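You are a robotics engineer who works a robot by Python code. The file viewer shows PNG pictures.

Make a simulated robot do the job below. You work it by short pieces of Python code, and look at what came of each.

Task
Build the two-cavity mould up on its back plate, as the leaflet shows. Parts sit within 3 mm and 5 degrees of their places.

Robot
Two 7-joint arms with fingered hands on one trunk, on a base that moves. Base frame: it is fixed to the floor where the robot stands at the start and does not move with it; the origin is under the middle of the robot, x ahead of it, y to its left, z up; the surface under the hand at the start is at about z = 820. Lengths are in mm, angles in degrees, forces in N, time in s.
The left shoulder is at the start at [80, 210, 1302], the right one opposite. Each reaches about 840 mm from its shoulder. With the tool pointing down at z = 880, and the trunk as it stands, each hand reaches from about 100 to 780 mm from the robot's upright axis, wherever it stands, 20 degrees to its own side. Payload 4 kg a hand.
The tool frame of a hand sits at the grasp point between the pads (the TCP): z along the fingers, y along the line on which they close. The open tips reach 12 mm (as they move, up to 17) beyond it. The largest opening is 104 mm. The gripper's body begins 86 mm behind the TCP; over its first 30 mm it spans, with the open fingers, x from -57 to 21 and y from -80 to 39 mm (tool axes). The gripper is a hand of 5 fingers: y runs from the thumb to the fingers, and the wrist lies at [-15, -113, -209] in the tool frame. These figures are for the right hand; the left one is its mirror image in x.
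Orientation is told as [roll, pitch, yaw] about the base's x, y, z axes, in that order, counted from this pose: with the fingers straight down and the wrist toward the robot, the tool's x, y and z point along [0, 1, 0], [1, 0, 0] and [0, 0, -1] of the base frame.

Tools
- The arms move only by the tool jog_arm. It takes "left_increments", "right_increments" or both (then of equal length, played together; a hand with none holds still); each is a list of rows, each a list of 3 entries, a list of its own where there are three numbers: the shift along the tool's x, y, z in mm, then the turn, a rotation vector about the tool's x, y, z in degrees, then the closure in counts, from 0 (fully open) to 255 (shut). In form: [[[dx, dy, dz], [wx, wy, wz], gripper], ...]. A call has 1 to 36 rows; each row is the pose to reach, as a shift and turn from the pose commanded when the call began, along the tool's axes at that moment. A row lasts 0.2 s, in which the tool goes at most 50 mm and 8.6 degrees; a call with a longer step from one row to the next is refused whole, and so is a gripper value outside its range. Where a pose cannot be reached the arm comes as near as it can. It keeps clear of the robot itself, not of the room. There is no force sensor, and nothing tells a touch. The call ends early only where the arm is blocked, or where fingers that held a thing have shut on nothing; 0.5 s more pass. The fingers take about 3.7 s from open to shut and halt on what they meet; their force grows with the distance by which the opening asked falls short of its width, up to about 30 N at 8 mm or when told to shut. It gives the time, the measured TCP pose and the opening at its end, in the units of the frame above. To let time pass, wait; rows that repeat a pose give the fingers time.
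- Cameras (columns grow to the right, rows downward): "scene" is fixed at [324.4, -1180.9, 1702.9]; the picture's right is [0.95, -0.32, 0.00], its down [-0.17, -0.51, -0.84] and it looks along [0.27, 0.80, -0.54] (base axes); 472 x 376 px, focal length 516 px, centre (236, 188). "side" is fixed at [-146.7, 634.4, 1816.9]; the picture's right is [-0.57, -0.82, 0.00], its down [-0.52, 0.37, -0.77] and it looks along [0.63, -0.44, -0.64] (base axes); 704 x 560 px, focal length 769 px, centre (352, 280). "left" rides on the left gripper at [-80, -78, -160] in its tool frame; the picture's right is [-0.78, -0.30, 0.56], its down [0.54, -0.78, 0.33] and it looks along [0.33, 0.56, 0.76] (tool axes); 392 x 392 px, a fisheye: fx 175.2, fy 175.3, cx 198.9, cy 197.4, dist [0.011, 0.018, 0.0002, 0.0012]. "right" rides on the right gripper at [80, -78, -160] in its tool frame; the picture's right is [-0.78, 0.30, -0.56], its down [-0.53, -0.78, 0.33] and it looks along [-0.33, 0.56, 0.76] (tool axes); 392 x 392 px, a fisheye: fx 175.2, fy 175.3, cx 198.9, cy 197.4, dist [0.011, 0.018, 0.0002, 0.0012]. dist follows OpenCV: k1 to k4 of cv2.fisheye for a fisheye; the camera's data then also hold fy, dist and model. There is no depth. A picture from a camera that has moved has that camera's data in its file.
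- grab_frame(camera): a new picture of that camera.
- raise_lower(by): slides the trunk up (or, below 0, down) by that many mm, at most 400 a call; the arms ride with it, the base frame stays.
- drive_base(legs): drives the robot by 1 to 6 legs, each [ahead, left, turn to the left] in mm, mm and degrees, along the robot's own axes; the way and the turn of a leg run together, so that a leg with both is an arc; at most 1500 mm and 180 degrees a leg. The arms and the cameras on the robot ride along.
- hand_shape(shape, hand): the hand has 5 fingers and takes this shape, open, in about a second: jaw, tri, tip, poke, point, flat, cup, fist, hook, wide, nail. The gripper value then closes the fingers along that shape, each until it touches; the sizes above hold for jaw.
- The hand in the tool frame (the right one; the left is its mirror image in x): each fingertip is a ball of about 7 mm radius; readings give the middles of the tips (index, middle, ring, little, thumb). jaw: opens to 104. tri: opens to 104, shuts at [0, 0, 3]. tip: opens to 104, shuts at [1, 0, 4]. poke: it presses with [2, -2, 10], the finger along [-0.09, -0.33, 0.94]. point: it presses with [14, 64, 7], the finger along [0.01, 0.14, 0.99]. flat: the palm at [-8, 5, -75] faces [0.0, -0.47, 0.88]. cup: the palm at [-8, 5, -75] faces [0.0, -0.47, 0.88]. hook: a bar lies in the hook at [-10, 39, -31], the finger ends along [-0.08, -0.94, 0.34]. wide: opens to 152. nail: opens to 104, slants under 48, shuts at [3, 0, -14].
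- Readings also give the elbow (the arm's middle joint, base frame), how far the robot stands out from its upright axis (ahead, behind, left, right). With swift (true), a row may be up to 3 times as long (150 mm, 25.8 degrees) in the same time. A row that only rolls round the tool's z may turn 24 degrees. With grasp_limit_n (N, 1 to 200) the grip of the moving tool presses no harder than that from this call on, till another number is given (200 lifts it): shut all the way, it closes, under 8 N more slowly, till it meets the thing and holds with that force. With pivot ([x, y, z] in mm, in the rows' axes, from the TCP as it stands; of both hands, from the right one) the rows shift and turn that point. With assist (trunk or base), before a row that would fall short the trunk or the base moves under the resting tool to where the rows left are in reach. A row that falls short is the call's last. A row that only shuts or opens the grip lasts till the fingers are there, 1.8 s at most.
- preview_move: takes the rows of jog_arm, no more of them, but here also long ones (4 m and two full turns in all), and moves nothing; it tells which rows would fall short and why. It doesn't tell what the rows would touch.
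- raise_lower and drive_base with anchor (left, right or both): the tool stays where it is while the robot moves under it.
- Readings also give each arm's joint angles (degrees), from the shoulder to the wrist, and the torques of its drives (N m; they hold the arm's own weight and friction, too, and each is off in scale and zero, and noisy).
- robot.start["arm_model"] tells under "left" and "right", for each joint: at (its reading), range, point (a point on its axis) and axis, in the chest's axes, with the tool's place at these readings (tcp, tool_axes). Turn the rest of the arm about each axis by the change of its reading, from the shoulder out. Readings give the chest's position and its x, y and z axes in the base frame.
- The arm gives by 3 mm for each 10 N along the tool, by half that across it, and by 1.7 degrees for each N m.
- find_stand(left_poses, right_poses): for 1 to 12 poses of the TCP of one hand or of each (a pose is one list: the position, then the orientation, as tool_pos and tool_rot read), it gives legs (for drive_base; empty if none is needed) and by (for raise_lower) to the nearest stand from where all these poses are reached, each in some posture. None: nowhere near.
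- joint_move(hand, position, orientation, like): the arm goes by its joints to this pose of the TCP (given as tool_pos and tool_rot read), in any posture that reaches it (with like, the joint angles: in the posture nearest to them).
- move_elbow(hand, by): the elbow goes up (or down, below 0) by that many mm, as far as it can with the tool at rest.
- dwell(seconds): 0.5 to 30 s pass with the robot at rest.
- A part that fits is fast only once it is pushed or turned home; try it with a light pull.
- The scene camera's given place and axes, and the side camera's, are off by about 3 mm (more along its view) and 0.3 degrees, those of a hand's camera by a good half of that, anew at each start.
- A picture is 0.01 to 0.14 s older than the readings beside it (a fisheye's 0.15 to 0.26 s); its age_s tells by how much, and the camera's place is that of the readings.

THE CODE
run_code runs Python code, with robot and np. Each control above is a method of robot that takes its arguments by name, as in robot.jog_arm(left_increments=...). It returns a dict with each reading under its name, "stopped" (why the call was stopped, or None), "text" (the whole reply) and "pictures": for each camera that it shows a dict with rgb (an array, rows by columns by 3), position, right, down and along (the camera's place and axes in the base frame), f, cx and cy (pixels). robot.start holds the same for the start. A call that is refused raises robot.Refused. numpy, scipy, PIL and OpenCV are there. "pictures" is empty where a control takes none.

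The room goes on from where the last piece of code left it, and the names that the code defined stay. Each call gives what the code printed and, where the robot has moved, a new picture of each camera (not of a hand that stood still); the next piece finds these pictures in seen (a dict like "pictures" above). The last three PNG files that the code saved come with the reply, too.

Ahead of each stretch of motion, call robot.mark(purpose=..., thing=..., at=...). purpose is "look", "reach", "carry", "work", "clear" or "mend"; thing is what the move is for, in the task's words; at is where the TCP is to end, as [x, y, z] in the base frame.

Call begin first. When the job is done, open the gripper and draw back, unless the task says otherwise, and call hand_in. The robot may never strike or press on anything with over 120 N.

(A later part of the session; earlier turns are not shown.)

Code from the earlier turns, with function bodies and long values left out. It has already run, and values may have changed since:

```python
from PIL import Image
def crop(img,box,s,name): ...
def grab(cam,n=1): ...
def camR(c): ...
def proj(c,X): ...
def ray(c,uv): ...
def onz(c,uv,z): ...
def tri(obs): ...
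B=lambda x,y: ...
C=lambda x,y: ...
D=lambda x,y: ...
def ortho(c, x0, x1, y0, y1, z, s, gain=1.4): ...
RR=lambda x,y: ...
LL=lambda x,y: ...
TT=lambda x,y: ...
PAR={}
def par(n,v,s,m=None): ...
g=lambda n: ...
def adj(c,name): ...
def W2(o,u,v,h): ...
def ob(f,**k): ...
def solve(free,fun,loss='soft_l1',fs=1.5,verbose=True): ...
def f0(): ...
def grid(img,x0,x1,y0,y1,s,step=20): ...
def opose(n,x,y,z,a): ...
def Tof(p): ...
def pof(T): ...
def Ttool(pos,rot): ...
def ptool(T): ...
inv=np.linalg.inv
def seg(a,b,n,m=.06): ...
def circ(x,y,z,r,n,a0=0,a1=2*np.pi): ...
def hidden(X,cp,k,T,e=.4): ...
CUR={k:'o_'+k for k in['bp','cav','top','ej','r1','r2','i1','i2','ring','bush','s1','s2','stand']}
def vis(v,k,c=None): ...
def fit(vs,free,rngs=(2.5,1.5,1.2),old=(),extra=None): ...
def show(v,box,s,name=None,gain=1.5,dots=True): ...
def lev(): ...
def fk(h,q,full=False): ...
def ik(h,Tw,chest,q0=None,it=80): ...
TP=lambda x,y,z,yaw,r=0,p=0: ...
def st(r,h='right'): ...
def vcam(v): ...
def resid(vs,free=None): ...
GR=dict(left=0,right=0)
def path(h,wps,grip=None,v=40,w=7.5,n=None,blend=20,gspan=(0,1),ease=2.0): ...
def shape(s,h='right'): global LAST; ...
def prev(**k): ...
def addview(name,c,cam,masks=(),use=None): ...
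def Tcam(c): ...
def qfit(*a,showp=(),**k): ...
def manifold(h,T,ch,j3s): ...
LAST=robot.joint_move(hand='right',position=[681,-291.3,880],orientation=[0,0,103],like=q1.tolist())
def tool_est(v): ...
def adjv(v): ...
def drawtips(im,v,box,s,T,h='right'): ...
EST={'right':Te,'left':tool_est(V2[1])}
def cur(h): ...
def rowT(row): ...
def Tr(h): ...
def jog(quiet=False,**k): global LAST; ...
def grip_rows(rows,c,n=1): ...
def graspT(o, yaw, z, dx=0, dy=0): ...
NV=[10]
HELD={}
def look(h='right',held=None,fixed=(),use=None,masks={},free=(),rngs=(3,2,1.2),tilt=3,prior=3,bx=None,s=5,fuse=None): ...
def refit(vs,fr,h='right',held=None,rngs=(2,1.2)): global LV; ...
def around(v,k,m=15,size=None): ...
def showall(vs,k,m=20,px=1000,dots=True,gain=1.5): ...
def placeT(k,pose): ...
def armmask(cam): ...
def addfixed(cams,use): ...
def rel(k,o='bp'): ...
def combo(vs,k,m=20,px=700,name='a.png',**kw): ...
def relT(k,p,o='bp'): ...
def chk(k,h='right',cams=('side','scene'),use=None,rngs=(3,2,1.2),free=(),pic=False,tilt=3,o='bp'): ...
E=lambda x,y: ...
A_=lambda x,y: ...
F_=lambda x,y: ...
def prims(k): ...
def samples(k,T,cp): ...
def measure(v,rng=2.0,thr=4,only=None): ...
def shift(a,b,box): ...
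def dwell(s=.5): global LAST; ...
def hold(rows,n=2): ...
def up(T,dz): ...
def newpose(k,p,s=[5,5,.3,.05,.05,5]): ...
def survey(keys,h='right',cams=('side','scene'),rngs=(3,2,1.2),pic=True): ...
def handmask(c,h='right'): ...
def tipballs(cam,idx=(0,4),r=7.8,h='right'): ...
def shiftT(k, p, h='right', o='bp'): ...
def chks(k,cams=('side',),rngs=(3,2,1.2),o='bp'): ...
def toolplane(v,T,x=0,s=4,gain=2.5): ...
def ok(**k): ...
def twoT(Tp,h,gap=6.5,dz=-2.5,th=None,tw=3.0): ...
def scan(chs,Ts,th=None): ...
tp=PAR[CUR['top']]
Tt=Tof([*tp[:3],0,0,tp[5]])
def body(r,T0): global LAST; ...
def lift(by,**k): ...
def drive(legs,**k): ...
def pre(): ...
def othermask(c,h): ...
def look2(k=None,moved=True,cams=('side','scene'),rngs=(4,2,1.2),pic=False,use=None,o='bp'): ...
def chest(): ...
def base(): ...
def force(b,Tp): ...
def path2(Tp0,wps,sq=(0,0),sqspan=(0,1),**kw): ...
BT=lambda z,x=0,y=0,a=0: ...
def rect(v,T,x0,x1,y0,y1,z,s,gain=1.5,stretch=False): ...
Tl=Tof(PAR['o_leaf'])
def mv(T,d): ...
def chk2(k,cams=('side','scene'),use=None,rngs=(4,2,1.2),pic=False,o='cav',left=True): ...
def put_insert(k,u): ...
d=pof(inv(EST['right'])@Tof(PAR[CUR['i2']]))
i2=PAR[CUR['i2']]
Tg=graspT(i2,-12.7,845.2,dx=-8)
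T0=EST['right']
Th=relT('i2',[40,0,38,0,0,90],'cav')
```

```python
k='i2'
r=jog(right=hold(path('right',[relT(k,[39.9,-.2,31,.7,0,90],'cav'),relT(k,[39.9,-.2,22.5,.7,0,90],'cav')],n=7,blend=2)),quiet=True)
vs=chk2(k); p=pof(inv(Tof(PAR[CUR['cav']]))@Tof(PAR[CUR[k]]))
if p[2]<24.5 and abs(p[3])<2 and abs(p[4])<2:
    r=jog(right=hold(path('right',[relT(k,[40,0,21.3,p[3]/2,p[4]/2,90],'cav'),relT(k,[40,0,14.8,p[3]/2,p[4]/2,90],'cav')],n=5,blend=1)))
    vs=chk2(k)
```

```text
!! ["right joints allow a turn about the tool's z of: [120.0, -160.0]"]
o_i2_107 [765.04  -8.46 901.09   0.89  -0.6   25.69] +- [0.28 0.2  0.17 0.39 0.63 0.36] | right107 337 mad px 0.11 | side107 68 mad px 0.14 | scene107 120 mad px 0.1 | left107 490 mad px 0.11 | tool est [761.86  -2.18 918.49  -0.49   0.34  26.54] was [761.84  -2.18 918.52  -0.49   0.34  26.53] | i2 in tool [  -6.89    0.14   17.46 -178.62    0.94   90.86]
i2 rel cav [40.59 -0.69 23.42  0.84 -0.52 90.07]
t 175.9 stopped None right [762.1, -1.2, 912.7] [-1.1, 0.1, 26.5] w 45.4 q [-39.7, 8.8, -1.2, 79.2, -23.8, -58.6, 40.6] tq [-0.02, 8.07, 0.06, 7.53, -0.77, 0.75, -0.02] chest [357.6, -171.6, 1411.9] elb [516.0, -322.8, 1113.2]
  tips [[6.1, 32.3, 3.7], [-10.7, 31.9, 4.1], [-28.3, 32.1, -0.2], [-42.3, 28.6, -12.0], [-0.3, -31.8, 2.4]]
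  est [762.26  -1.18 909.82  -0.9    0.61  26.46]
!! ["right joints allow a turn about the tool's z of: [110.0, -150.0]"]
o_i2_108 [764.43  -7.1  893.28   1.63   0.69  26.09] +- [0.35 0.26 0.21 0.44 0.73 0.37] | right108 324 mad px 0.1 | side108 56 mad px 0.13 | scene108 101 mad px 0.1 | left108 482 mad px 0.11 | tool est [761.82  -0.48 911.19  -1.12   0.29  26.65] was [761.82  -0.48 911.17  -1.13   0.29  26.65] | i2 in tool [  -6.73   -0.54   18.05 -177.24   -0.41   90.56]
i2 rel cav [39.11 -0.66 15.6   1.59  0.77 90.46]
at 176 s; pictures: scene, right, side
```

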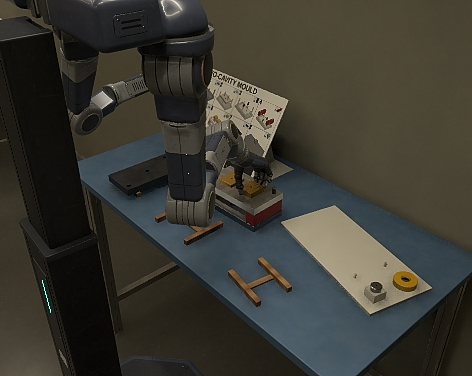

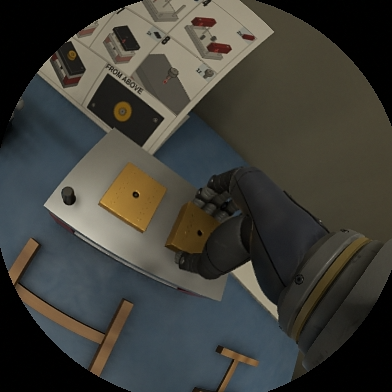

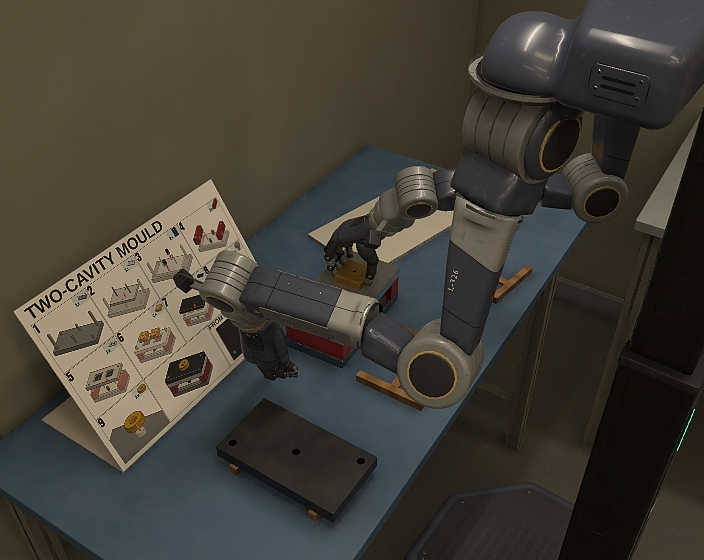

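```python
robot.mark(purpose='clear',thing='second insert',at=up(EST['right'],60)[:3,3].round().tolist())
r=jog(right=[[[0,0,-1.2],[0,0,0],142]]*3,quiet=True)
HELD['i2']=inv(EST['right'])@Tof(PAR[CUR['cav']])@Tof([40,0,11,0,0,90])
vs=chk2('i2',rngs=(4,3,2,1.2))
def tpath(sign):
    a0=tp[5] if sign>0 else tp[5]-180
    P_=[np.r_[tp[:3],0,0,a0],np.r_[tp[:2],tp[2]+60,0,0,a0],np.r_[615,150,938,0,0,(a0-64.2)/2],np.r_[747.5,28.4,938,0,0,-64.2],np.r_[747.5,28.4,905,0,0,-64.2]]
    return [Tof(p) for p in P_]
res=[]
for sign in(1,-1):
    Wr={h:np.array([(twoT(T,h)@[-15 if h=='right' else 15,-113,-209,1])[:3] for T in tpath(sign)]) for h in GR}
    for x in range(140,420,20):
      for y in range(-140,260,20):
        for a in range(-50,95,5):
          ca,sa=np.cos(np.radians(a)),np.sin(np.radians(a)); Rm=np.array([[ca,-sa],[sa,ca]])
          col=np.array([[-50,110],[-50,-110],[-280,110],[-280,-110]])@Rm.T+[x,y]
          if (col@[.922,.388]).max()>416.7-55 or np.hypot(x-331,y-443)<340 or .922*x+.388*y>320: continue
          for z in(1412,):
            d=np.concatenate([np.linalg.norm(Wr[h]-np.r_[Rm@[77,210 if h=='left' else -210]+[x,y],z],axis=1) for h in GR])
            res.append((min((590-d.max())*2,d.min()-280),sign,x,y,a,z,d.min().round(),d.max().round()))
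for sg in(1,-1):
    for q in sorted([q for q in res if q[1]==sg])[::-1][:4]: print(np.array(q))
b=sorted(res)[-1]; scan(Tof([b[2],b[3],b[5],0,0,b[4]]),tpath(b[1]))
```

```text
!! ["right joints allow a turn about the tool's z of: [110.0, -150.0]"]
o_i2_109 [765.3   -8.28 887.07  -1.36  -0.85  25.84] +- [0.23 0.23 0.18 0.44 0.43 0.37] | right109 341 mad px 0.11 | side109 75 mad px 0.19 | scene109 113 mad px 0.1 | left109 492 mad px 0.1 | tool est [762.14  -0.9  911.28  -1.19   0.29  26.55] was [762.13  -0.93 911.33  -1.19   0.3   26.55] | i2 in tool [ -7.51  -0.35  24.37 179.83   1.13  90.74]
i2 rel cav [40.56 -0.4   9.4  -1.4  -0.78 90.21]
[  52.52    1.    360.    -80.     75.   1412.    333.    558.  ]
[  52.06    1.    260.    100.     50.   1412.    332.    563.  ]
[  51.37    1.    360.   -100.     75.   1412.    341.    564.  ]
[  50.16    1.    240.     80.     45.   1412.    330.    564.  ]
[  63.15   -1.    280.    -20.     -5.   1412.    348.    558.  ]
[  62.02   -1.    260.    -20.      0.   1412.    345.    559.  ]
[  60.02   -1.    240.    -20.      5.   1412.    343.    560.  ]
[  59.79   -1.    260.    -40.      5.   1412.    343.    560.  ]
   l [  31.   20.    5.   59.   -4. -102.   -6.] 0.0 [ 451.  218. 1123.]
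   l [  27.   20.   10.   71.   -6. -113.   -8.] 0.0 [ 453.  211. 1123.]
   l [  26.   15.   11.   85.   14. -115.   46.] 11.5 [ 434.  200. 1118.]
   l [  6.   0.   6. 101.  21. -92. 114.] 0.0 [ 356.  180. 1112.]
   l [  6.  -1.   6.  96.  21. -86. 112.] 0.0 [ 349.  180. 1113.]
   r [-107.   31.   41.   48.  -40.  -65.  172.] 248.9 [ 297. -100. 1147.]
   r [-107.   72.  124.   68.  -98.  -36.  172.] 211.1 [ 262.   44. 1331.]
   r [-97.  80. 134. 102. -37. -54.  74.] 0.0 [ 313.   62. 1372.]
   r [-36.  64.  89.  43. -53. -86.  49.] 0.0 [ 558.  -79. 1280.]
   r [-33.  59.  84.  36. -47. -83.  52.] 0.0 [ 556.  -98. 1258.]
at 177 s; pictures: scene, right, side
```

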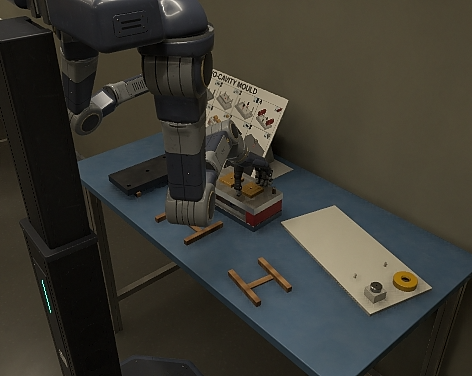

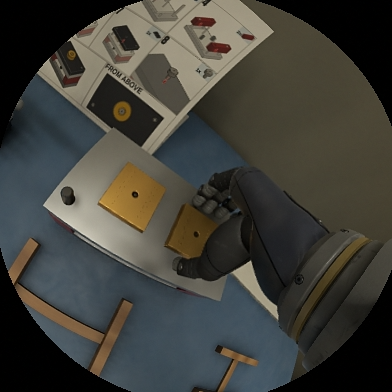

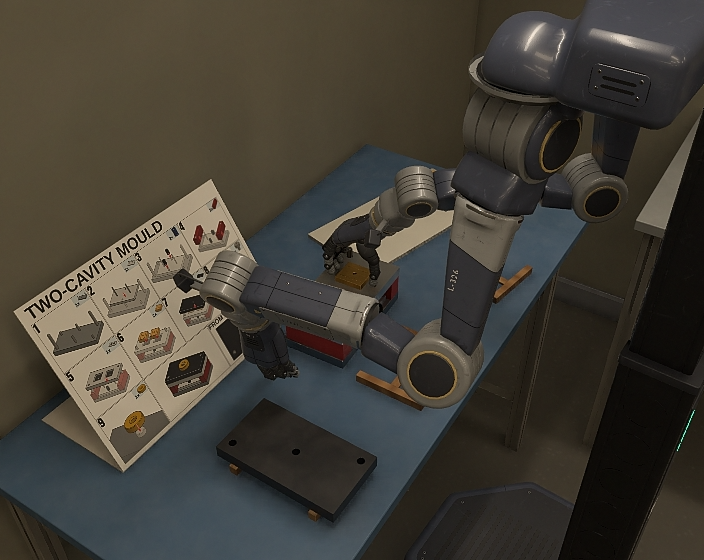

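```python
for x,y,z,a in[(360,-80,1412,75),(310,10,1412,62),(260,100,1412,50)]:
    print(x,y,z,a); chs=Tof([x,y,z,0,0,a]); scan(chs,tpath(1)[::-1])
    for h in GR: print('   rides to',h,ptool(chs@inv(chest())@EST[h]))
```

```text
360 -80 1412 75
   l [-48.  46. -20.  36.  38. -75.  99.] 0.0 [ 354.  146. 1189.]
   l [-46.  46. -25.  43.  40. -80. 103.] 0.0 [ 349.  156. 1191.]
   l [-22.   4. -18.  98.  19. -87. 129.] 0.0 [ 172.   53. 1112.]
   l [ 28. -23. -40. 105.   1. -70. 137.] 0.0 [ 192.  -83. 1142.]
   l [ 51. -32. -45.  93.  -2. -59. 118.] 0.0 [ 266.  -96. 1164.]
   r [ -0. -25.  76.  96.  45. -98.  69.] 0.0 [ 531. -178. 1141.]
   r [-10. -43.  72. 101.  63. -89.  82.] 0.0 [ 546. -265. 1195.]
   r [-57. -39.  70. 103.  59. -88.  89.] 0.0 [ 698. -216. 1183.]
   r [-107.  -46.   91.   69.   72.  -79.   79.] 187.2 [ 800.  -72. 1206.]
   r [-107.  -42.   90.   59.   70.  -73.   73.] 204.4 [ 783.  -73. 1189.]
   rides to left [221.17 385.89 956.78   5.22  61.22 179.19]
   rides to right [446.82 350.71 911.38  -1.19   0.29  82.25]
310 10 1412 62
   l [-51.  42. -16.  41.  32. -72. 114.] 0.0 [ 344.  218. 1178.]
   l [-51.  42. -15.  47.  30. -78. 116.] 0.0 [ 344.  218. 1178.]
   l [-34.  -3. -18. 104.  10. -81. 152.] 0.0 [ 125.  165. 1114.]
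   l [ 40. -53. -38. 110. -14. -51. 132.] 0.0 [ 200.  -69. 1244.]
   l [ 47. -51. -34.  98.  -8. -42. 122.] 0.0 [ 229.  -56. 1235.]
   r [  45.   17.   55.   84.   -2. -113.   32.] 0.0 [ 598.   17. 1122.]
   r [  39.   22.   65.   89.  -10. -115.   27.] 19.8 [ 621.   37. 1131.]
   r [   2.    6.   47.   97.   11. -115.   42.] 23.0 [ 527.    2. 1113.]
   r [ -15.   27.   23.   63.    5. -106.   40.] 0.0 [ 550.   99. 1137.]
   r [-12.  27.  21.  50.   5. -94.  38.] 0.0 [ 557.   99. 1138.]
   rides to left [279.53 495.18 956.78   5.22  61.22 166.19]
   rides to right [491.48 410.15 911.38  -1.19   0.29  69.25]
260 100 1412 50
   l [-56.  46.  -9.  34.  26. -66. 124.] 0.0 [ 351.  276. 1191.]
   l [-58.  46.  -2.  41.  20. -73. 125.] 0.0 [ 348.  266. 1189.]
   l [-58.   1.  -9. 101.   1. -78. 172.] 22.3 [ 133.  300. 1112.]
   l [ 43. -66. -39. 105. -33. -32. 151.] 23.3 [ 148.   14. 1304.]
   l [ 53. -66. -30.  94. -17. -22. 128.] 0.0 [ 203.   19. 1305.]
   r [  50.   31.   48.   66.  -13. -109.   26.] 0.0 [ 615.   39. 1149.]
   r [  38.   46.   78.   71.  -41. -108.   12.] 0.0 [ 673.   87. 1200.]
   r [ -7.  63. 110.  87. -68. -93. -15.] 0.0 [ 602.  259. 1280.]
   r [-41.  59. 104.  64. -66. -89.  -1.] 0.0 [ 446.  284. 1263.]
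   r [-37.  49.  96.  52. -55. -85.   5.] 0.0 [ 463.  252. 1216.]
   rides to left [331.07 580.91 956.78   5.22  61.22 154.19]
   rides to right [520.71 453.67 911.38  -1.19   0.29  57.25]
at 177 s; pictures: none, as the robot has not moved
```

```python
def margins(S,W,A):
    d=W-S; L=np.linalg.norm(d,axis=1,keepdims=True); u=d/L; dn=np.array([0,0,-1.])-u*(-u[:,2:3]); dn/=np.linalg.norm(dn,axis=1,keepdims=True)
    E=S+d/2+dn*np.sqrt(np.maximum(300**2-L**2/4,0)); f=(W-E)/300
    return L[:,0],np.degrees(np.arccos(np.clip((f*A).sum(1),-1,1)))
res=[]
for thr,thl in[(48,60),(48,50),(55,60)]:
    th=dict(right=thr,left=thl); Ts={h:[twoT(T,h,th=th[h]) for T in tpath(1)] for h in GR}
    Wr={h:np.array([(T@[-15 if h=='right' else 15,-113,-209,1])[:3] for T in Ts[h]]) for h in GR}; Ax={h:np.array([T[:3,:3]@[0,.605,.796] for T in Ts[h]]) for h in GR}
    for x in range(240,440,20):
      for y in range(-200,100,20):
        for a in range(50,100,5):
          ca,sa=np.cos(np.radians(a)),np.sin(np.radians(a)); Rm=np.array([[ca,-sa],[sa,ca]])
          col=np.array([[-50,110],[-50,-110],[-280,110],[-280,-110]])@Rm.T+[x,y]
          if (col@[.922,.388]).max()>416.7-60 or .922*x+.388*y>320: continue
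          for z in(1412,1450):
            m=[margins(np.r_[Rm@[77,210 if h=='left' else -210]+[x,y],z],Wr[h],Ax[h]) for h in GR]; d=np.r_[m[0][0],m[1][0]]; j6=np.r_[m[0][1],m[1][1]].max()
            res.append((min((592-d.max())*1.5,d.min()-290,(115-j6)*3),thr,thl,x,y,a,z,d.min().round(),d.max().round(),j6.round()))
res=sorted(res)[::-1]
for q in res[:5]+[q for q in res if q[6]==1412][:4]: print(np.array(q))
def scan2(b):
    chs=Tof([b[3],b[4],b[6],0,0,b[5]])
    for h,th in(('right',b[1]),('left',b[2])):
        for Tp in tpath(1):
            q,e,el=ik(h,twoT(Tp,h,th=th),chs,np.array([0,20,0,80,0,-80,80.]),50); print('  ',h[0],q.round(0),round(e,1),el.round(0))
scan2(res[0]); scan2([q for q in res if q[6]==1412][0])
```

```text
[  33.6   48.    60.   360.  -100.    70.  1450.   334.   568.   104. ]
[  33.6   48.    50.   360.  -100.    70.  1450.   334.   569.   104. ]
[  33.43   48.     60.    360.    -80.     65.   1450.    334.    560.    104.  ]
[  33.43   48.     50.    360.    -80.     65.   1450.    334.    560.    104.  ]
[  33.03   48.     60.    360.    -60.     60.   1450.    330.    560.    104.  ]
[  13.99   48.     60.    360.   -140.     70.   1412.    307.    570.    110.  ]
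[  13.99   48.     50.    360.   -140.     70.   1412.    307.    570.    110.  ]
[  13.89   48.     60.    360.   -120.     65.   1412.    308.    570.    110.  ]
[  13.89   48.     50.    360.   -120.     65.   1412.    308.    570.    110.  ]
   r [ -7.  34.  -7.  35.  14. -74.  59.] 0.0 [ 620.   48. 1191.]
   r [ -5.  31.  -9.  51.  15. -87.  62.] 0.0 [ 623.   35. 1184.]
   r [  10.   -4.   13.  100.   11. -100.   73.] 0.0 [ 559. -132. 1152.]
   r [ 16. -16.  47. 105.  22. -97.  77.] 0.0 [ 515. -166. 1165.]
   r [ 18. -16.  44.  99.  22. -90.  75.] 0.0 [ 513. -166. 1166.]
   l [ 23. -18. -29.  86.   8. -53. 135.] 0.0 [ 183.  -65. 1170.]
   l [ 24. -21. -30.  99.   5. -63. 137.] 0.0 [ 185.  -78. 1176.]
   l [-23.   1.  -9.  93.  19. -81. 123.] 0.0 [ 175.   35. 1150.]
   l [-43.  43. -17.  39.  35. -77.  98.] 0.0 [ 355.  137. 1218.]
   l [-44.  44. -16.  31.  36. -71.  94.] 0.0 [ 362.  134. 1222.]
   r [ -8.  42.  -7.  29.  15. -77.  60.] 0.0 [ 623.   44. 1177.]
   r [ -6.  40. -10.  45.  16. -89.  64.] 0.0 [ 629.   33. 1171.]
   r [  11.    4.    8.  100.   11. -107.   78.] 0.0 [ 581. -137. 1112.]
   r [  18.  -11.   41.  111.   18. -104.   83.] 0.0 [ 529. -186. 1120.]
   r [ 19. -13.  38. 106.  19. -97.  83.] 0.0 [ 523. -194. 1123.]
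   l [  7. -11. -17.  90.  11. -61. 141.] 0.0 [ 165.  -67. 1121.]
   l [  6. -11. -17. 101.  10. -72. 144.] 0.0 [ 164.  -67. 1121.]
   l [-23.   7.  -4.  94.  21. -90. 121.] 0.0 [ 199.   18. 1112.]
   l [-39.  47. -16.  40.  35. -83.  96.] 0.0 [ 361.  115. 1192.]
   l [-40.  47. -15.  33.  34. -77.  93.] 0.0 [ 365.  111. 1193.]
at 177 s; pictures: none, as the robot has not moved
```

```python
lift(38)
robot.mark(purpose='reach',thing='top plate',at=twoT(Tt,'right',th=50)[:3,3].round().tolist())
drive([[58,58,47.7]])
THS=dict(right=50,left=58)
def pre():
    rl=path('left',[twoT(Tt,'left',45,70,58),twoT(Tt,'left',22,14,58)],n=16,ease=3)
    rr=path('right',[twoT(Tt,'right',32,70,50),twoT(Tt,'right',22,14,50)],n=16,ease=3,grip=80,gspan=(0,.6))
    return dict(left=hold(rl),right=hold(rr))
k=pre(); prev(**k)
```

```text
left [663.93 205.13 992.99   5.32  61.12 123.59] [75.5, 24.2, -65.4, 80.2, 46.3, -93.6, 89.5]
right [761.84  -0.2  947.68  -1.19   0.29  26.55] [-41.5, 9.0, 0.9, 79.1, -24.0, -58.7, 40.2]
None [357.4, -170.1, 19.3] [357.4, -172.0, 1450.1] []
left [285.32 387.38 994.98   5.32  61.22 171.19] [75.7, 24.1, -65.5, 80.5, 46.3, -93.7, 89.5]
right [503.23 321.34 948.67  -1.29   0.39  74.05] [-41.4, 8.9, 0.9, 79.2, -23.9, -58.8, 40.1]
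None [359.1, -98.6, 66.7] [355.3, -91.9, 1450.2] []
every row is in reach
left fingertips at the last pose, as now bent (base frame): [[387.0, 246.0, 848.0], [395.0, 231.0, 846.0], [398.0, 215.0, 849.0], [392.0, 194.0, 861.0], [445.0, 266.0, 949.0]]
right fingertips at the last pose, as now bent (base frame): [[620.0, 340.0, 862.0], [626.0, 324.0, 862.0], [634.0, 309.0, 864.0], [647.0, 298.0, 873.0], [572.0, 317.0, 926.0]]
at 180 s; pictures: scene, right, left, side
```

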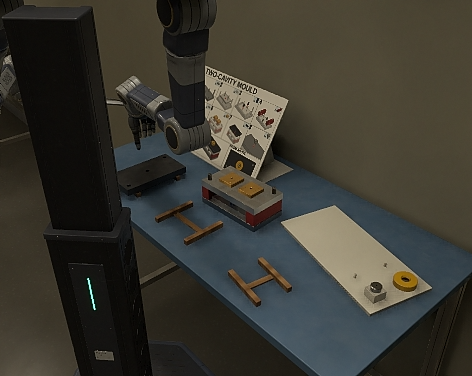

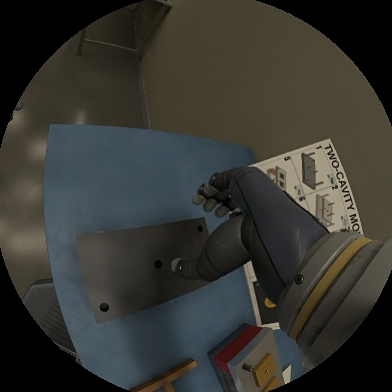

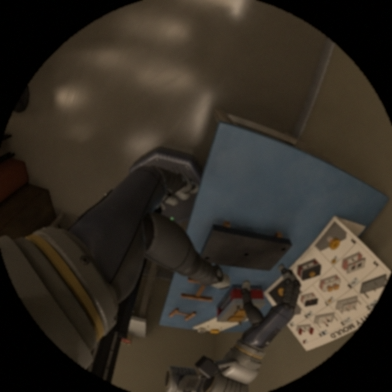

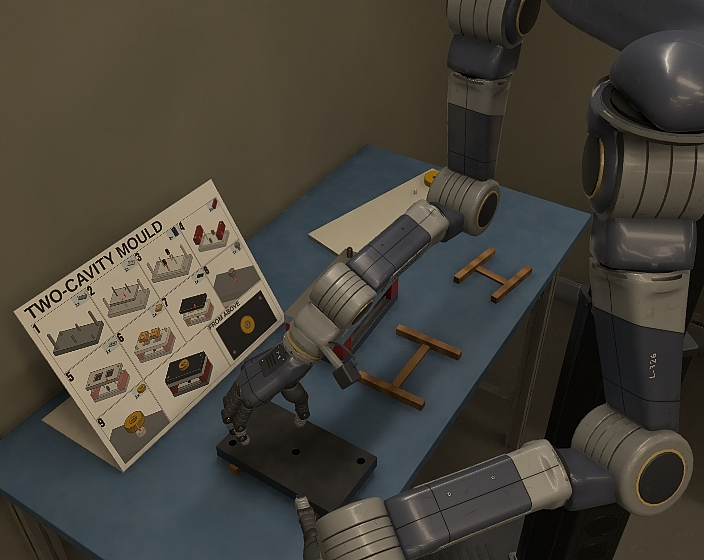

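```python
for kk in('i1','i2'): PAR[CUR[kk]][3:5]=0
vs=survey(['top','i1','i2'],rngs=(5,3,2,1.2)); rel('i1','cav'); rel('i2','cav'); show(vs[2],(190,155,295,240),8,'b.png',gain=1.8,dots=False)
vs=look2('top',moved=False,rngs=(5,3,2,1.2))
tp=PAR[CUR['top']]; Tt=Tof([*tp[:3],0,0,tp[5]])
k=pre(); r=jog(**k)
vs=look2('top',moved=False,pic=True)
```

```text
top [512.5  280.07 833.88   0.02   0.01  21.93] moved [-0.17 -0.02  0.08] n 285 mad 0.1
i1 [729.3   64.03 887.5   -0.01  -0.01  25.77] moved [-0.73 -0.11  0.1 ] n 91 mad 0.16
i2 [764.63  -7.41 887.02   0.    -0.    24.11] moved [-0.67  0.87 -1.73] n 50 mad 0.11
tool [510.3  317.18 949.02  -1.46   0.19  73.04]
i1 rel cav [-40.22  -1.58   9.77  -0.05   0.06  90.14]
i2 rel cav [39.48 -0.63  9.35 -0.04  0.07 88.49]
o_top_115 [512.42 280.05 833.89   0.03   0.01  21.95] +- [0.11 0.08 0.11 0.05 0.04 0.05] | left114 513 mad px 0.11 | right114 370 mad px 0.11 | side114 89 mad px 0.1 | scene114 114 mad px 0.1
left tips in plate [[-187.1, 201.2, 105.4], [-196.8, 186.4, 104.9], [-208.5, 175.8, 108.1]]
right tips in plate [[32.8, 70.5, 111.0], [45.6, 59.7, 111.5], [58.9, 49.6, 115.8]]
top rel bp [-328.83 -102.33   15.6     0.03    0.01   86.19]
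t 184.9 stopped None left [412.9, 254.4, 901.6] [0.5, 58.1, -154.1] w 99.3 q [77.7, -43.3, -38.1, 93.4, -4.7, -56.8, 93.3] tq [-0.24, -5.17, -2.57, 4.99, 0.28, -0.01, 0.0] chest [359.1, -92.8, 1449.8] elb [367.5, -77.1, 1242.7]
  tips [[-6.1, 59.5, 2.7], [11.5, 60.2, 4.0], [27.1, 59.5, -0.1], [42.7, 57.0, -18.8], [-0.4, -58.3, 2.8]]
  est [ 411.59  250.68  899.13    0.     58.   -155.05]
t 184.9 stopped None right [593.4, 333.1, 894.7] [-0.1, 50.1, 20.0] w 103.9 q [-18.0, 40.2, 22.6, 30.1, -4.8, -76.9, 49.8] tq [-0.56, 13.29, -0.43, 5.03, 0.11, -0.03, -0.01] chest [359.1, -92.8, 1449.8] elb [589.3, 76.9, 1208.8]
  tips [[7.3, 59.3, 2.3], [-10.6, 58.6, 3.3], [-27.2, 58.7, 0.0], [-43.1, 57.0, -19.9], [-0.2, -58.8, 1.9]]
  est [598.95 326.59 894.74  -0.    50.    18.95]
!! ["left joints allow a turn about the tool's z of: [10.0, -110.0]", "right joints allow a turn about the tool's z of: [20.0, -80.0]"]
o_top_117 [512.47 280.11 833.96   0.05   0.    21.88] +- [0.1  0.08 0.11 0.05 0.04 0.05] | left116 506 mad px 0.1 | right116 198 mad px 0.08 | side116 99 mad px 0.1 | scene116 112 mad px 0.11
left tips in plate [[-133.9, 15.8, 13.9], [-132.1, -1.8, 12.7], [-134.3, -17.5, 15.5]]
right tips in plate [[132.4, 25.1, 13.5], [130.7, 7.3, 13.4], [132.7, -9.4, 15.4]]
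top rel bp [-328.85 -102.26   15.66    0.05    0.01   86.12]
at 185 s; pictures: scene, right, left, side, b.png, a.png
```

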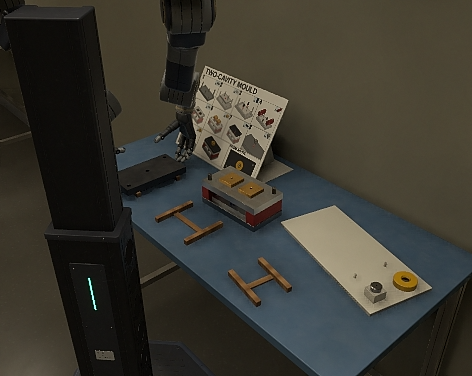

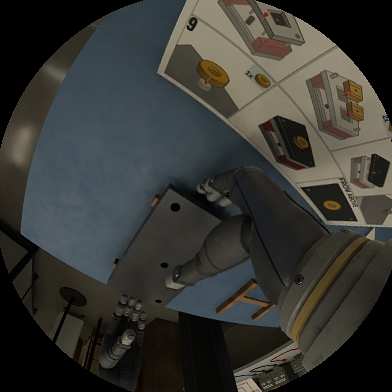

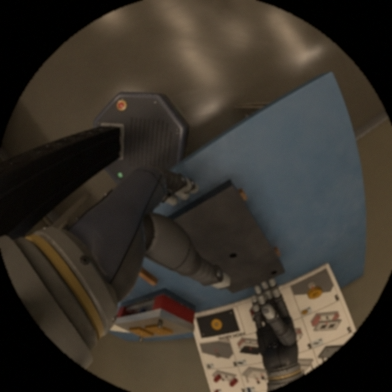

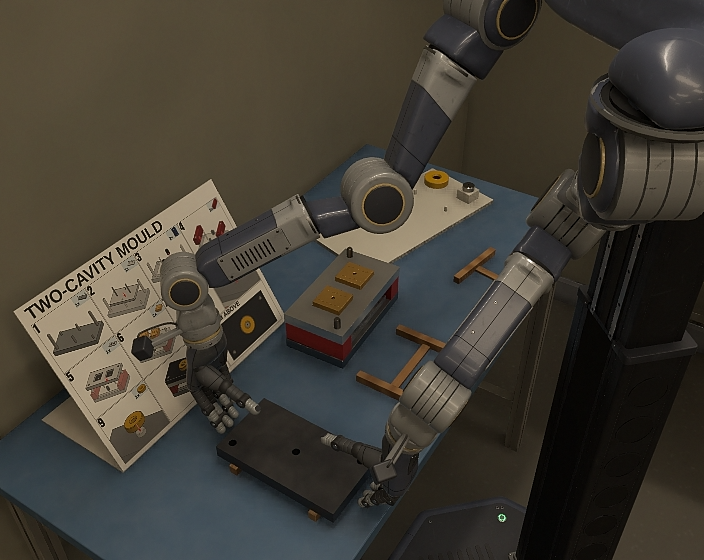

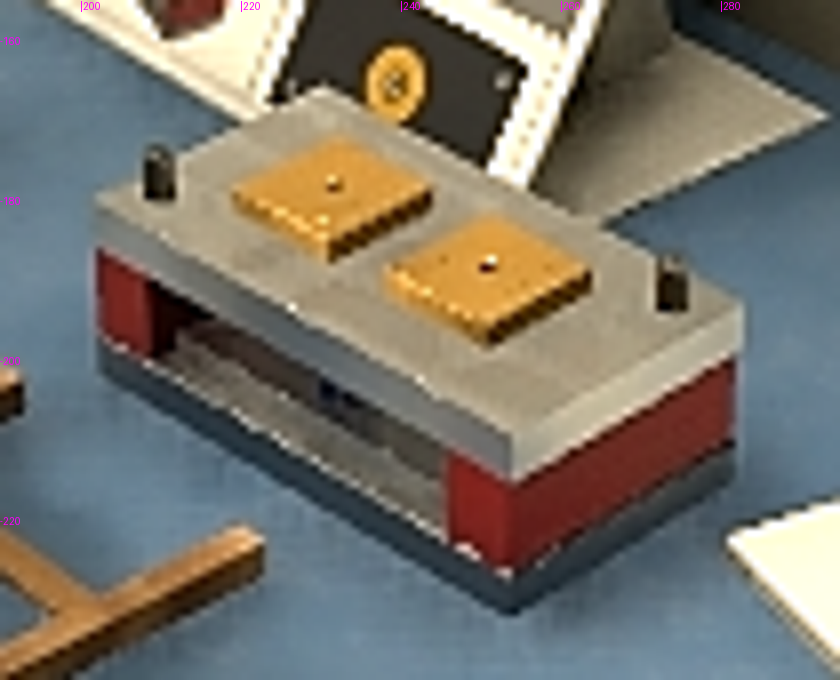

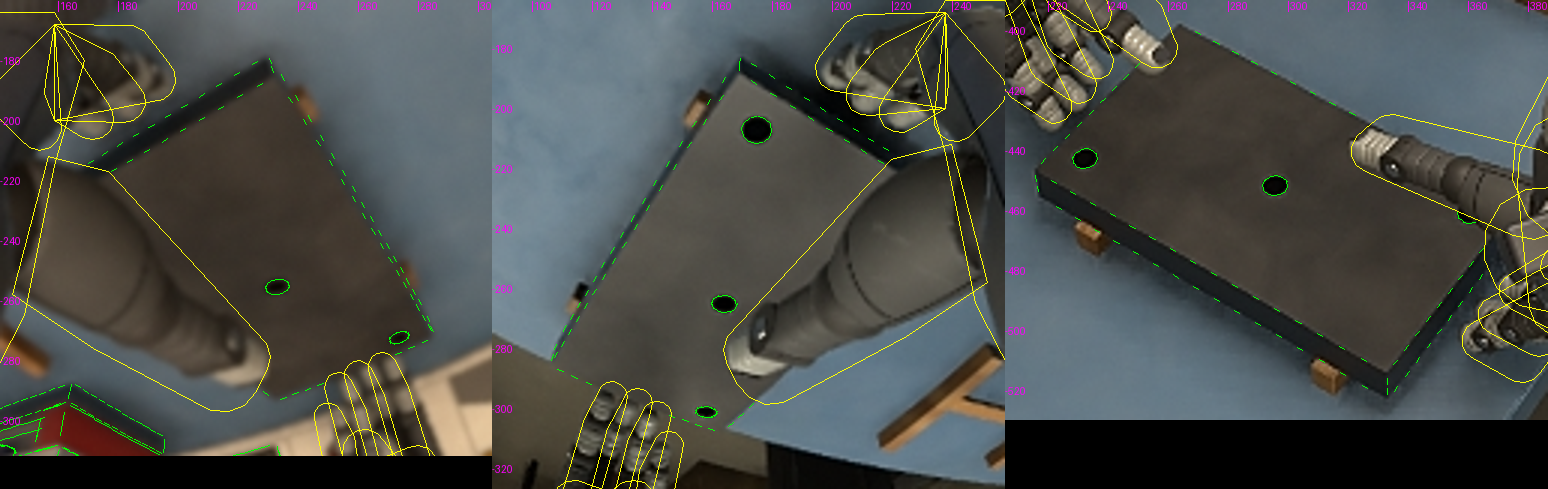

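```python
vr=vs[1]
Image.fromarray(np.hstack([rect(vr,Tl,-230,-125,50,145,0,7,2.2),rect(vr,Tl,-330,-225,-40,55,0,7,2.2)])).save('a.png')
nms=[newpose(k,PAR[CUR[k]],[3,3,3,.3,.3,3]) for k in('i1','i2','cav')]
v2=[addview('%s%d'%(f,NV[0]),grab(f,4),f,armmask(f),['i1','i2','cav']) for f in('side','scene')]
fit(v2,nms,rngs=(1.5,1.2)); rel('i1','cav'); rel('i2','cav'); rel('cav')
show(v2[0],(278,240,408,372),6,'b.png',dots=False,gain=1.8)
```

```text
o_i1_118 [729.77  64.01 887.58  -0.07  -0.09  26.49] +- [0.22 0.19 0.18 0.25 0.26 0.61]
o_i2_119 [764.47  -7.64 887.15  -0.02  -0.23  24.61] +- [0.22 0.19 0.18 0.24 0.25 0.54]
o_cav_120 [748.01  28.35 877.92   0.17  -0.06 -64.38] +- [0.13 0.12 0.11 0.12 0.07 0.07]
side120 219 mad px 0.1
scene120 218 mad px 0.11
i1 rel cav [-40.03  -0.99   9.7   -0.02   0.08  90.87]
i2 rel cav [39.58 -0.69  9.2   0.03 -0.06 88.99]
cav rel bp [ 0.26  0.42 59.62  0.17 -0.05 -0.14]
at 185 s; pictures: a.png, b.png
```

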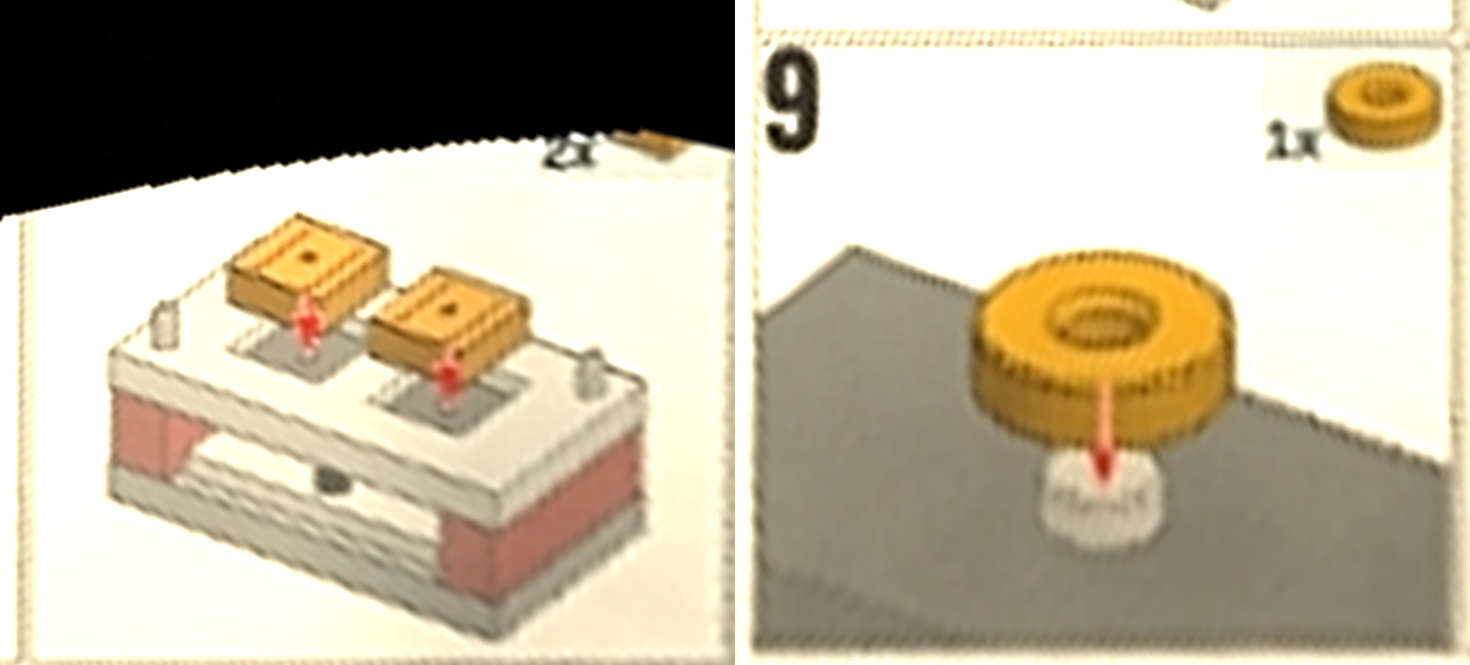

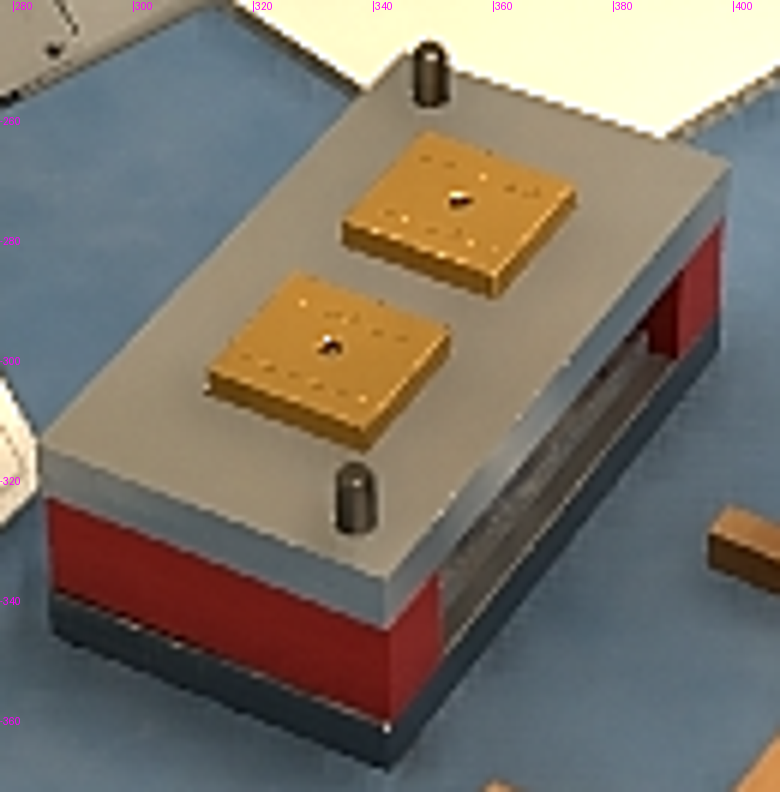

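```python
B0=base(); tp=PAR[CUR['top']]; Tt=Tof([*tp[:3],0,0,tp[5]])
k={h:hold(path(h,[twoT(Tt,h,12,-2.2,THS[h]),twoT(Tt,h,-2.5,-2.2,THS[h])],n=10,blend=3)) for h in GR}; ok(**k)
r=jog(**k); force(B0,Tt)
for h in GR: HELD['top'+h]=inv(EST[h])@Tt
vs=look2('top',rngs=(6,4,2,1.2))
MID=Tof([618,152,940,0,0,-21])
try: ok(**path2(Tt,[up(Tt,70),MID,BT(122),BT(88)],v=22,w=4.5,ease=3,blend=14)); print('carry in reach')
except RuntimeError: pass
```

```text
t 187.7 stopped None left [432.5, 261.1, 883.4] [0.3, 57.2, -154.4] w 99.2 q [80.9, -42.2, -42.1, 87.2, -8.0, -53.0, 96.3] tq [-1.28, -8.96, -6.65, 4.88, 2.04, 0.3, -0.07] chest [360.3, -92.5, 1449.4] elb [366.1, -61.8, 1239.1]
  tips [[-6.3, 60.2, 2.5], [11.5, 60.2, 4.0], [27.8, 61.9, -1.2], [42.7, 57.0, -18.8], [-0.4, -58.3, 2.8]]
  est [ 434.34  259.99  883.     -0.     58.   -155.12]
t 187.7 stopped None right [577.6, 317.9, 877.6] [0.2, 49.2, 18.7] w 104.4 q [-21.6, 35.0, 23.2, 35.1, -3.6, -75.4, 52.5] tq [-3.68, 11.16, -0.18, 4.05, 1.96, -1.72, -0.14] chest [360.3, -92.5, 1449.4] elb [577.9, 53.1, 1194.9]
  tips [[6.0, 59.8, 2.1], [-10.9, 59.6, 4.2], [-26.2, 61.1, -0.1], [-43.1, 57.0, -19.9], [-0.2, -58.8, 1.9]]
  est [576.32 317.4  878.6    0.    50.    18.88]
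!! ["left joints allow a turn about the tool's z of: [10.0, -110.0]", "right joints allow a turn about the tool's z of: [20.0, -80.0]"]
left force on hand, plate axes [-8.1 -0.4 -3.4]
right force on hand, plate axes [ 8.7  0.3 -3.6]
o_top_121 [512.   279.95 834.     0.13   0.02  21.6 ] +- [0.13 0.1  0.12 0.13 0.09 0.05] | left121 473 mad px 0.11 | right121 180 mad px 0.1 | side121 71 mad px 0.08 | scene121 93 mad px 0.1
left tips in plate [[-114.3, 16.2, -4.7], [-112.0, -1.5, -5.4], [-116.2, -18.1, -3.9]]
right tips in plate [[112.6, 16.0, -3.8], [110.0, -0.8, -5.1], [113.5, -16.3, -3.4]]
top rel bp [-328.92 -102.76   15.71    0.13    0.02   85.83]
carry in reach
at 188 s; pictures: scene, right, left, side
```

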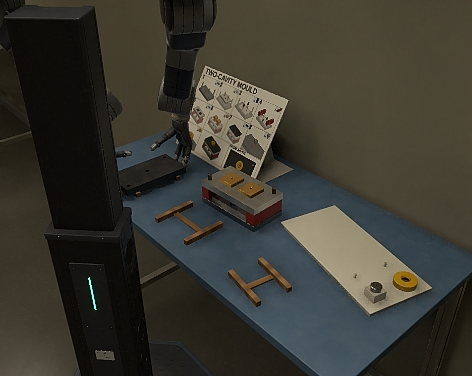

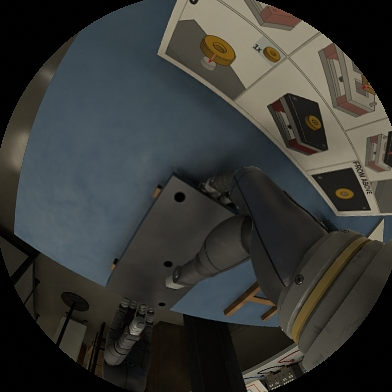

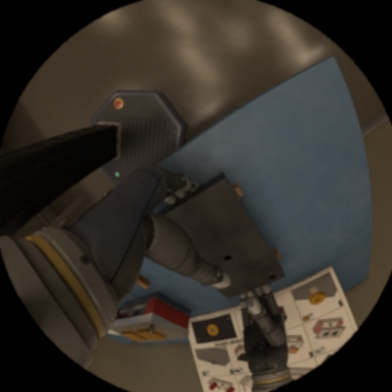

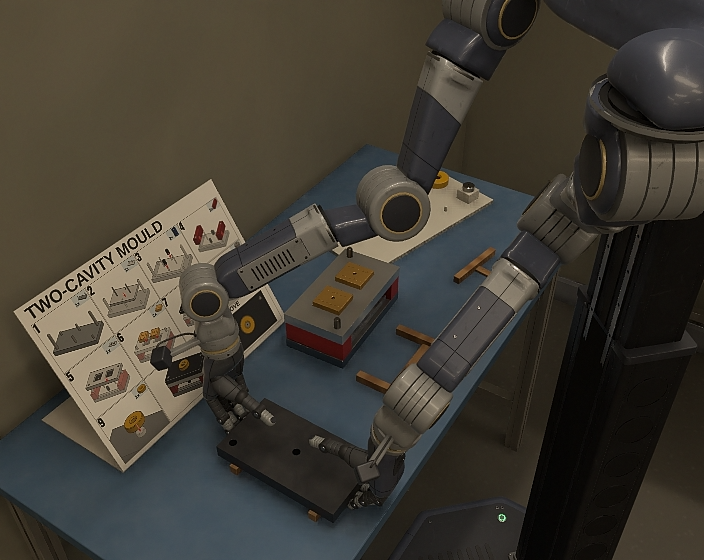

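```python
robot.mark(purpose='carry',thing='top plate',at=twoT(BT(89),'right',th=50)[:3,3].round().tolist())
r=jog(**path2(Tt,[up(Tt,13)],sq=(3.5,2),sqspan=(0,.5),n=7),quiet=True)
force(B0,Tt); vs=look2('top',rngs=(6,4,2,1.2))
```

```text
!! ["left joints allow a turn about the tool's z of: [10.0, -100.0]", "right joints allow a turn about the tool's z of: [30.0, -90.0]"]
left force on hand, plate axes [-11.1   0.5  -6.1]
right force on hand, plate axes [11.7 -0.1 -5.3]
o_top_122 [510.62 280.5  848.51   0.65   0.73  21.19] +- [0.13 0.11 0.12 0.13 0.09 0.06] | left122 497 mad px 0.12 | right122 178 mad px 0.1 | side122 68 mad px 0.1 | scene122 95 mad px 0.1
left tips in plate [[-110.7, 15.1, -5.6], [-108.9, -2.0, -5.6], [-111.0, -17.9, -6.0]]
right tips in plate [[113.3, 15.4, -4.3], [110.5, -2.0, -5.1], [113.7, -17.5, -2.5]]
top rel bp [-330.01 -103.76   30.22    0.65    0.74   85.43]
at 190 s; pictures: scene, right, left, side
```

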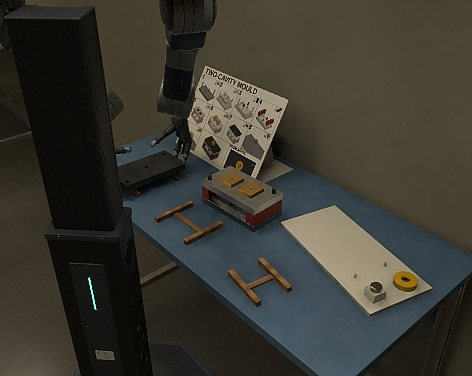

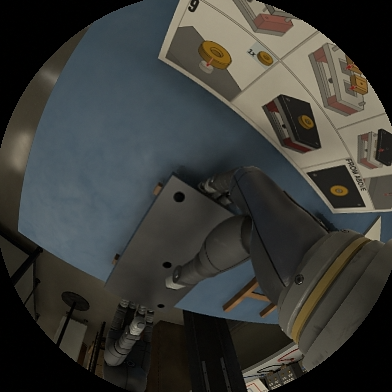

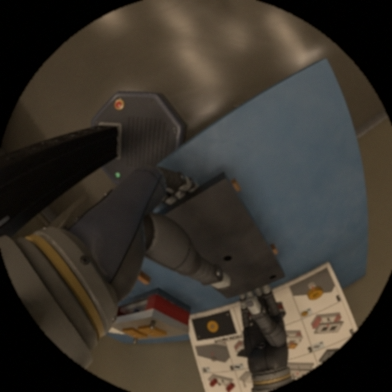

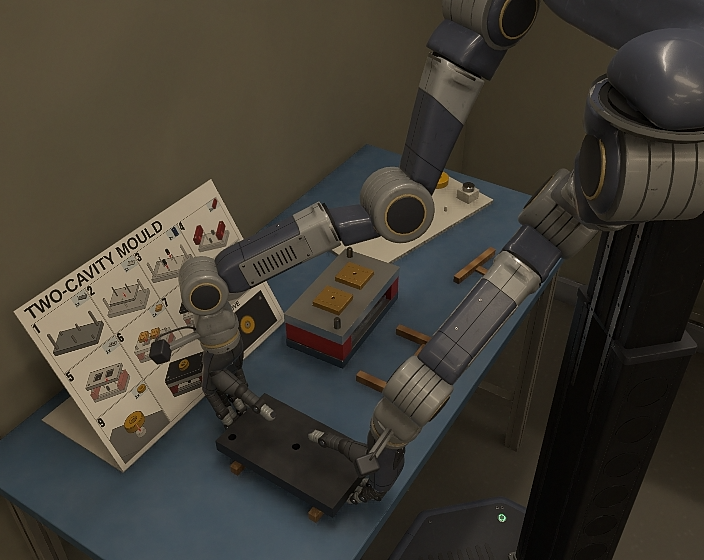

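```python
Tp=Tof(PAR[CUR['top']])
k=path2(Tp,[Tof([522,268,920,0,0,18]),MID],v=20,w=4,ease=3,blend=20); ok(**k)
r=jog(**k)
vs=look2('top',rngs=(6,4,2,1.2))
```

```text
t 194.5 stopped None left [552.1, 193.8, 989.9] [-0.2, 58.6, 162.8] w 102.8 q [78.8, -44.0, -69.2, 94.4, -19.5, -79.9, 85.0] tq [-0.38, -6.92, -3.4, 4.7, 0.41, -0.14, -0.02] chest [359.7, -94.4, 1448.8] elb [362.5, -78.4, 1241.4]
  tips [[-6.2, 55.9, 3.9], [11.0, 59.6, 3.8], [28.8, 60.3, 0.2], [42.7, 57.0, -18.8], [0.0, -60.6, 2.7]]
  est [545.18 191.96 984.27   0.72  57.65 163.52]
t 194.5 stopped None right [689.9, 134.6, 985.4] [-1.5, 48.8, -24.6] w 104.0 q [-19.3, -2.9, 36.8, 99.7, 13.0, -101.4, 75.0] tq [-0.31, 3.62, 0.13, 5.39, 0.12, -0.03, -0.05] chest [359.7, -94.4, 1448.8] elb [569.1, -135.4, 1151.1]
  tips [[6.3, 59.5, 2.8], [-11.5, 59.1, 4.2], [-28.0, 60.7, 0.1], [-43.1, 57.0, -19.9], [0.4, -58.7, 1.2]]
  est [692.   135.68 981.81  -0.28  48.36 -23.74]
!! ["left joints allow a turn about the tool's z of: [10.0, -50.0]", "right joints allow a turn about the tool's z of: [20.0, -170.0]"]
o_top_123 [622.9  153.54 935.05   3.95  -0.88 -20.81] +- [0.23 0.23 0.24 0.32 0.17 0.12] | left123 269 mad px 0.11 | right123 437 mad px 0.13 | side123 16 mad px 0.31 | scene123 48 mad px 0.39
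left tips in plate [[-109.0, 17.3, 4.7], [-110.0, -0.1, 2.8], [-112.3, -18.0, 5.3]]
right tips in plate [[106.4, 9.5, -0.2], [104.3, -8.2, 0.7], [107.7, -24.7, 3.6]]
top rel bp [-166.87  -57.83  116.76    3.95   -0.88   43.43]
at 195 s; pictures: scene, right, left, side
```

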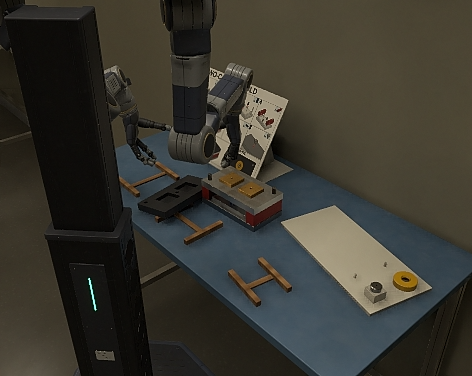

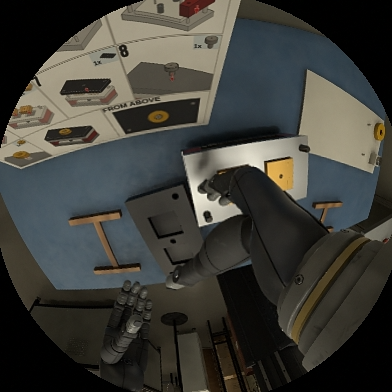

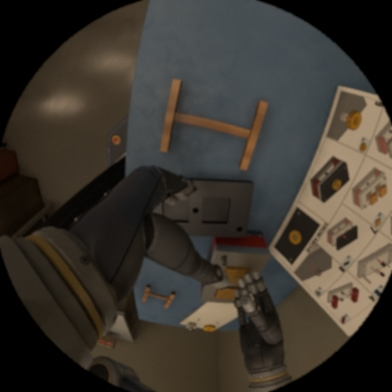

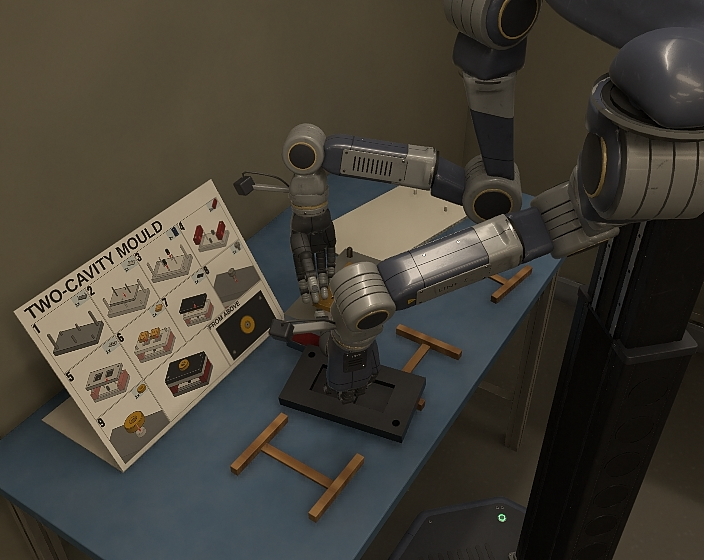

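```python
_prims2=prims
par('d_pk2',[27,28],3)
def prims(k):
    if k=='topu':
        d=PAR['d_top']; o=[('box',d),('hole',(0,0,d[2],g('h_c')))]
        for s in(1,-1): o+=[('hole',(s*g('pu'),-s*g('pv'),d[2],g('h_big'))),('rect',(s*g('eu'),0,d[2],*PAR['d_pk2']))]
        return o
    return _prims2(k)
del CUR['top']
vsd=addview('sideF',grab('side',4),'side',armmask('side')); vsc=addview('sceneF',grab('scene',4),'scene',armmask('scene'))
show(vsd,(220,290,480,530),5,'a.png',dots=False,gain=2.2); show(vsc,(110,150,300,260),7,'b.png',dots=False,gain=2.2); show(vs[1],(60,130,320,300),5,'c.png',dots=False,gain=1.8)
print(onz(vcam(vsd),[[279,398],[402,436],[426,378]],846))
```

```text
[[630.2  241.26 846.  ]
 [449.26 122.31 846.  ]
 [524.55  11.73 846.  ]]
at 195 s; pictures: a.png, b.png, c.png
```

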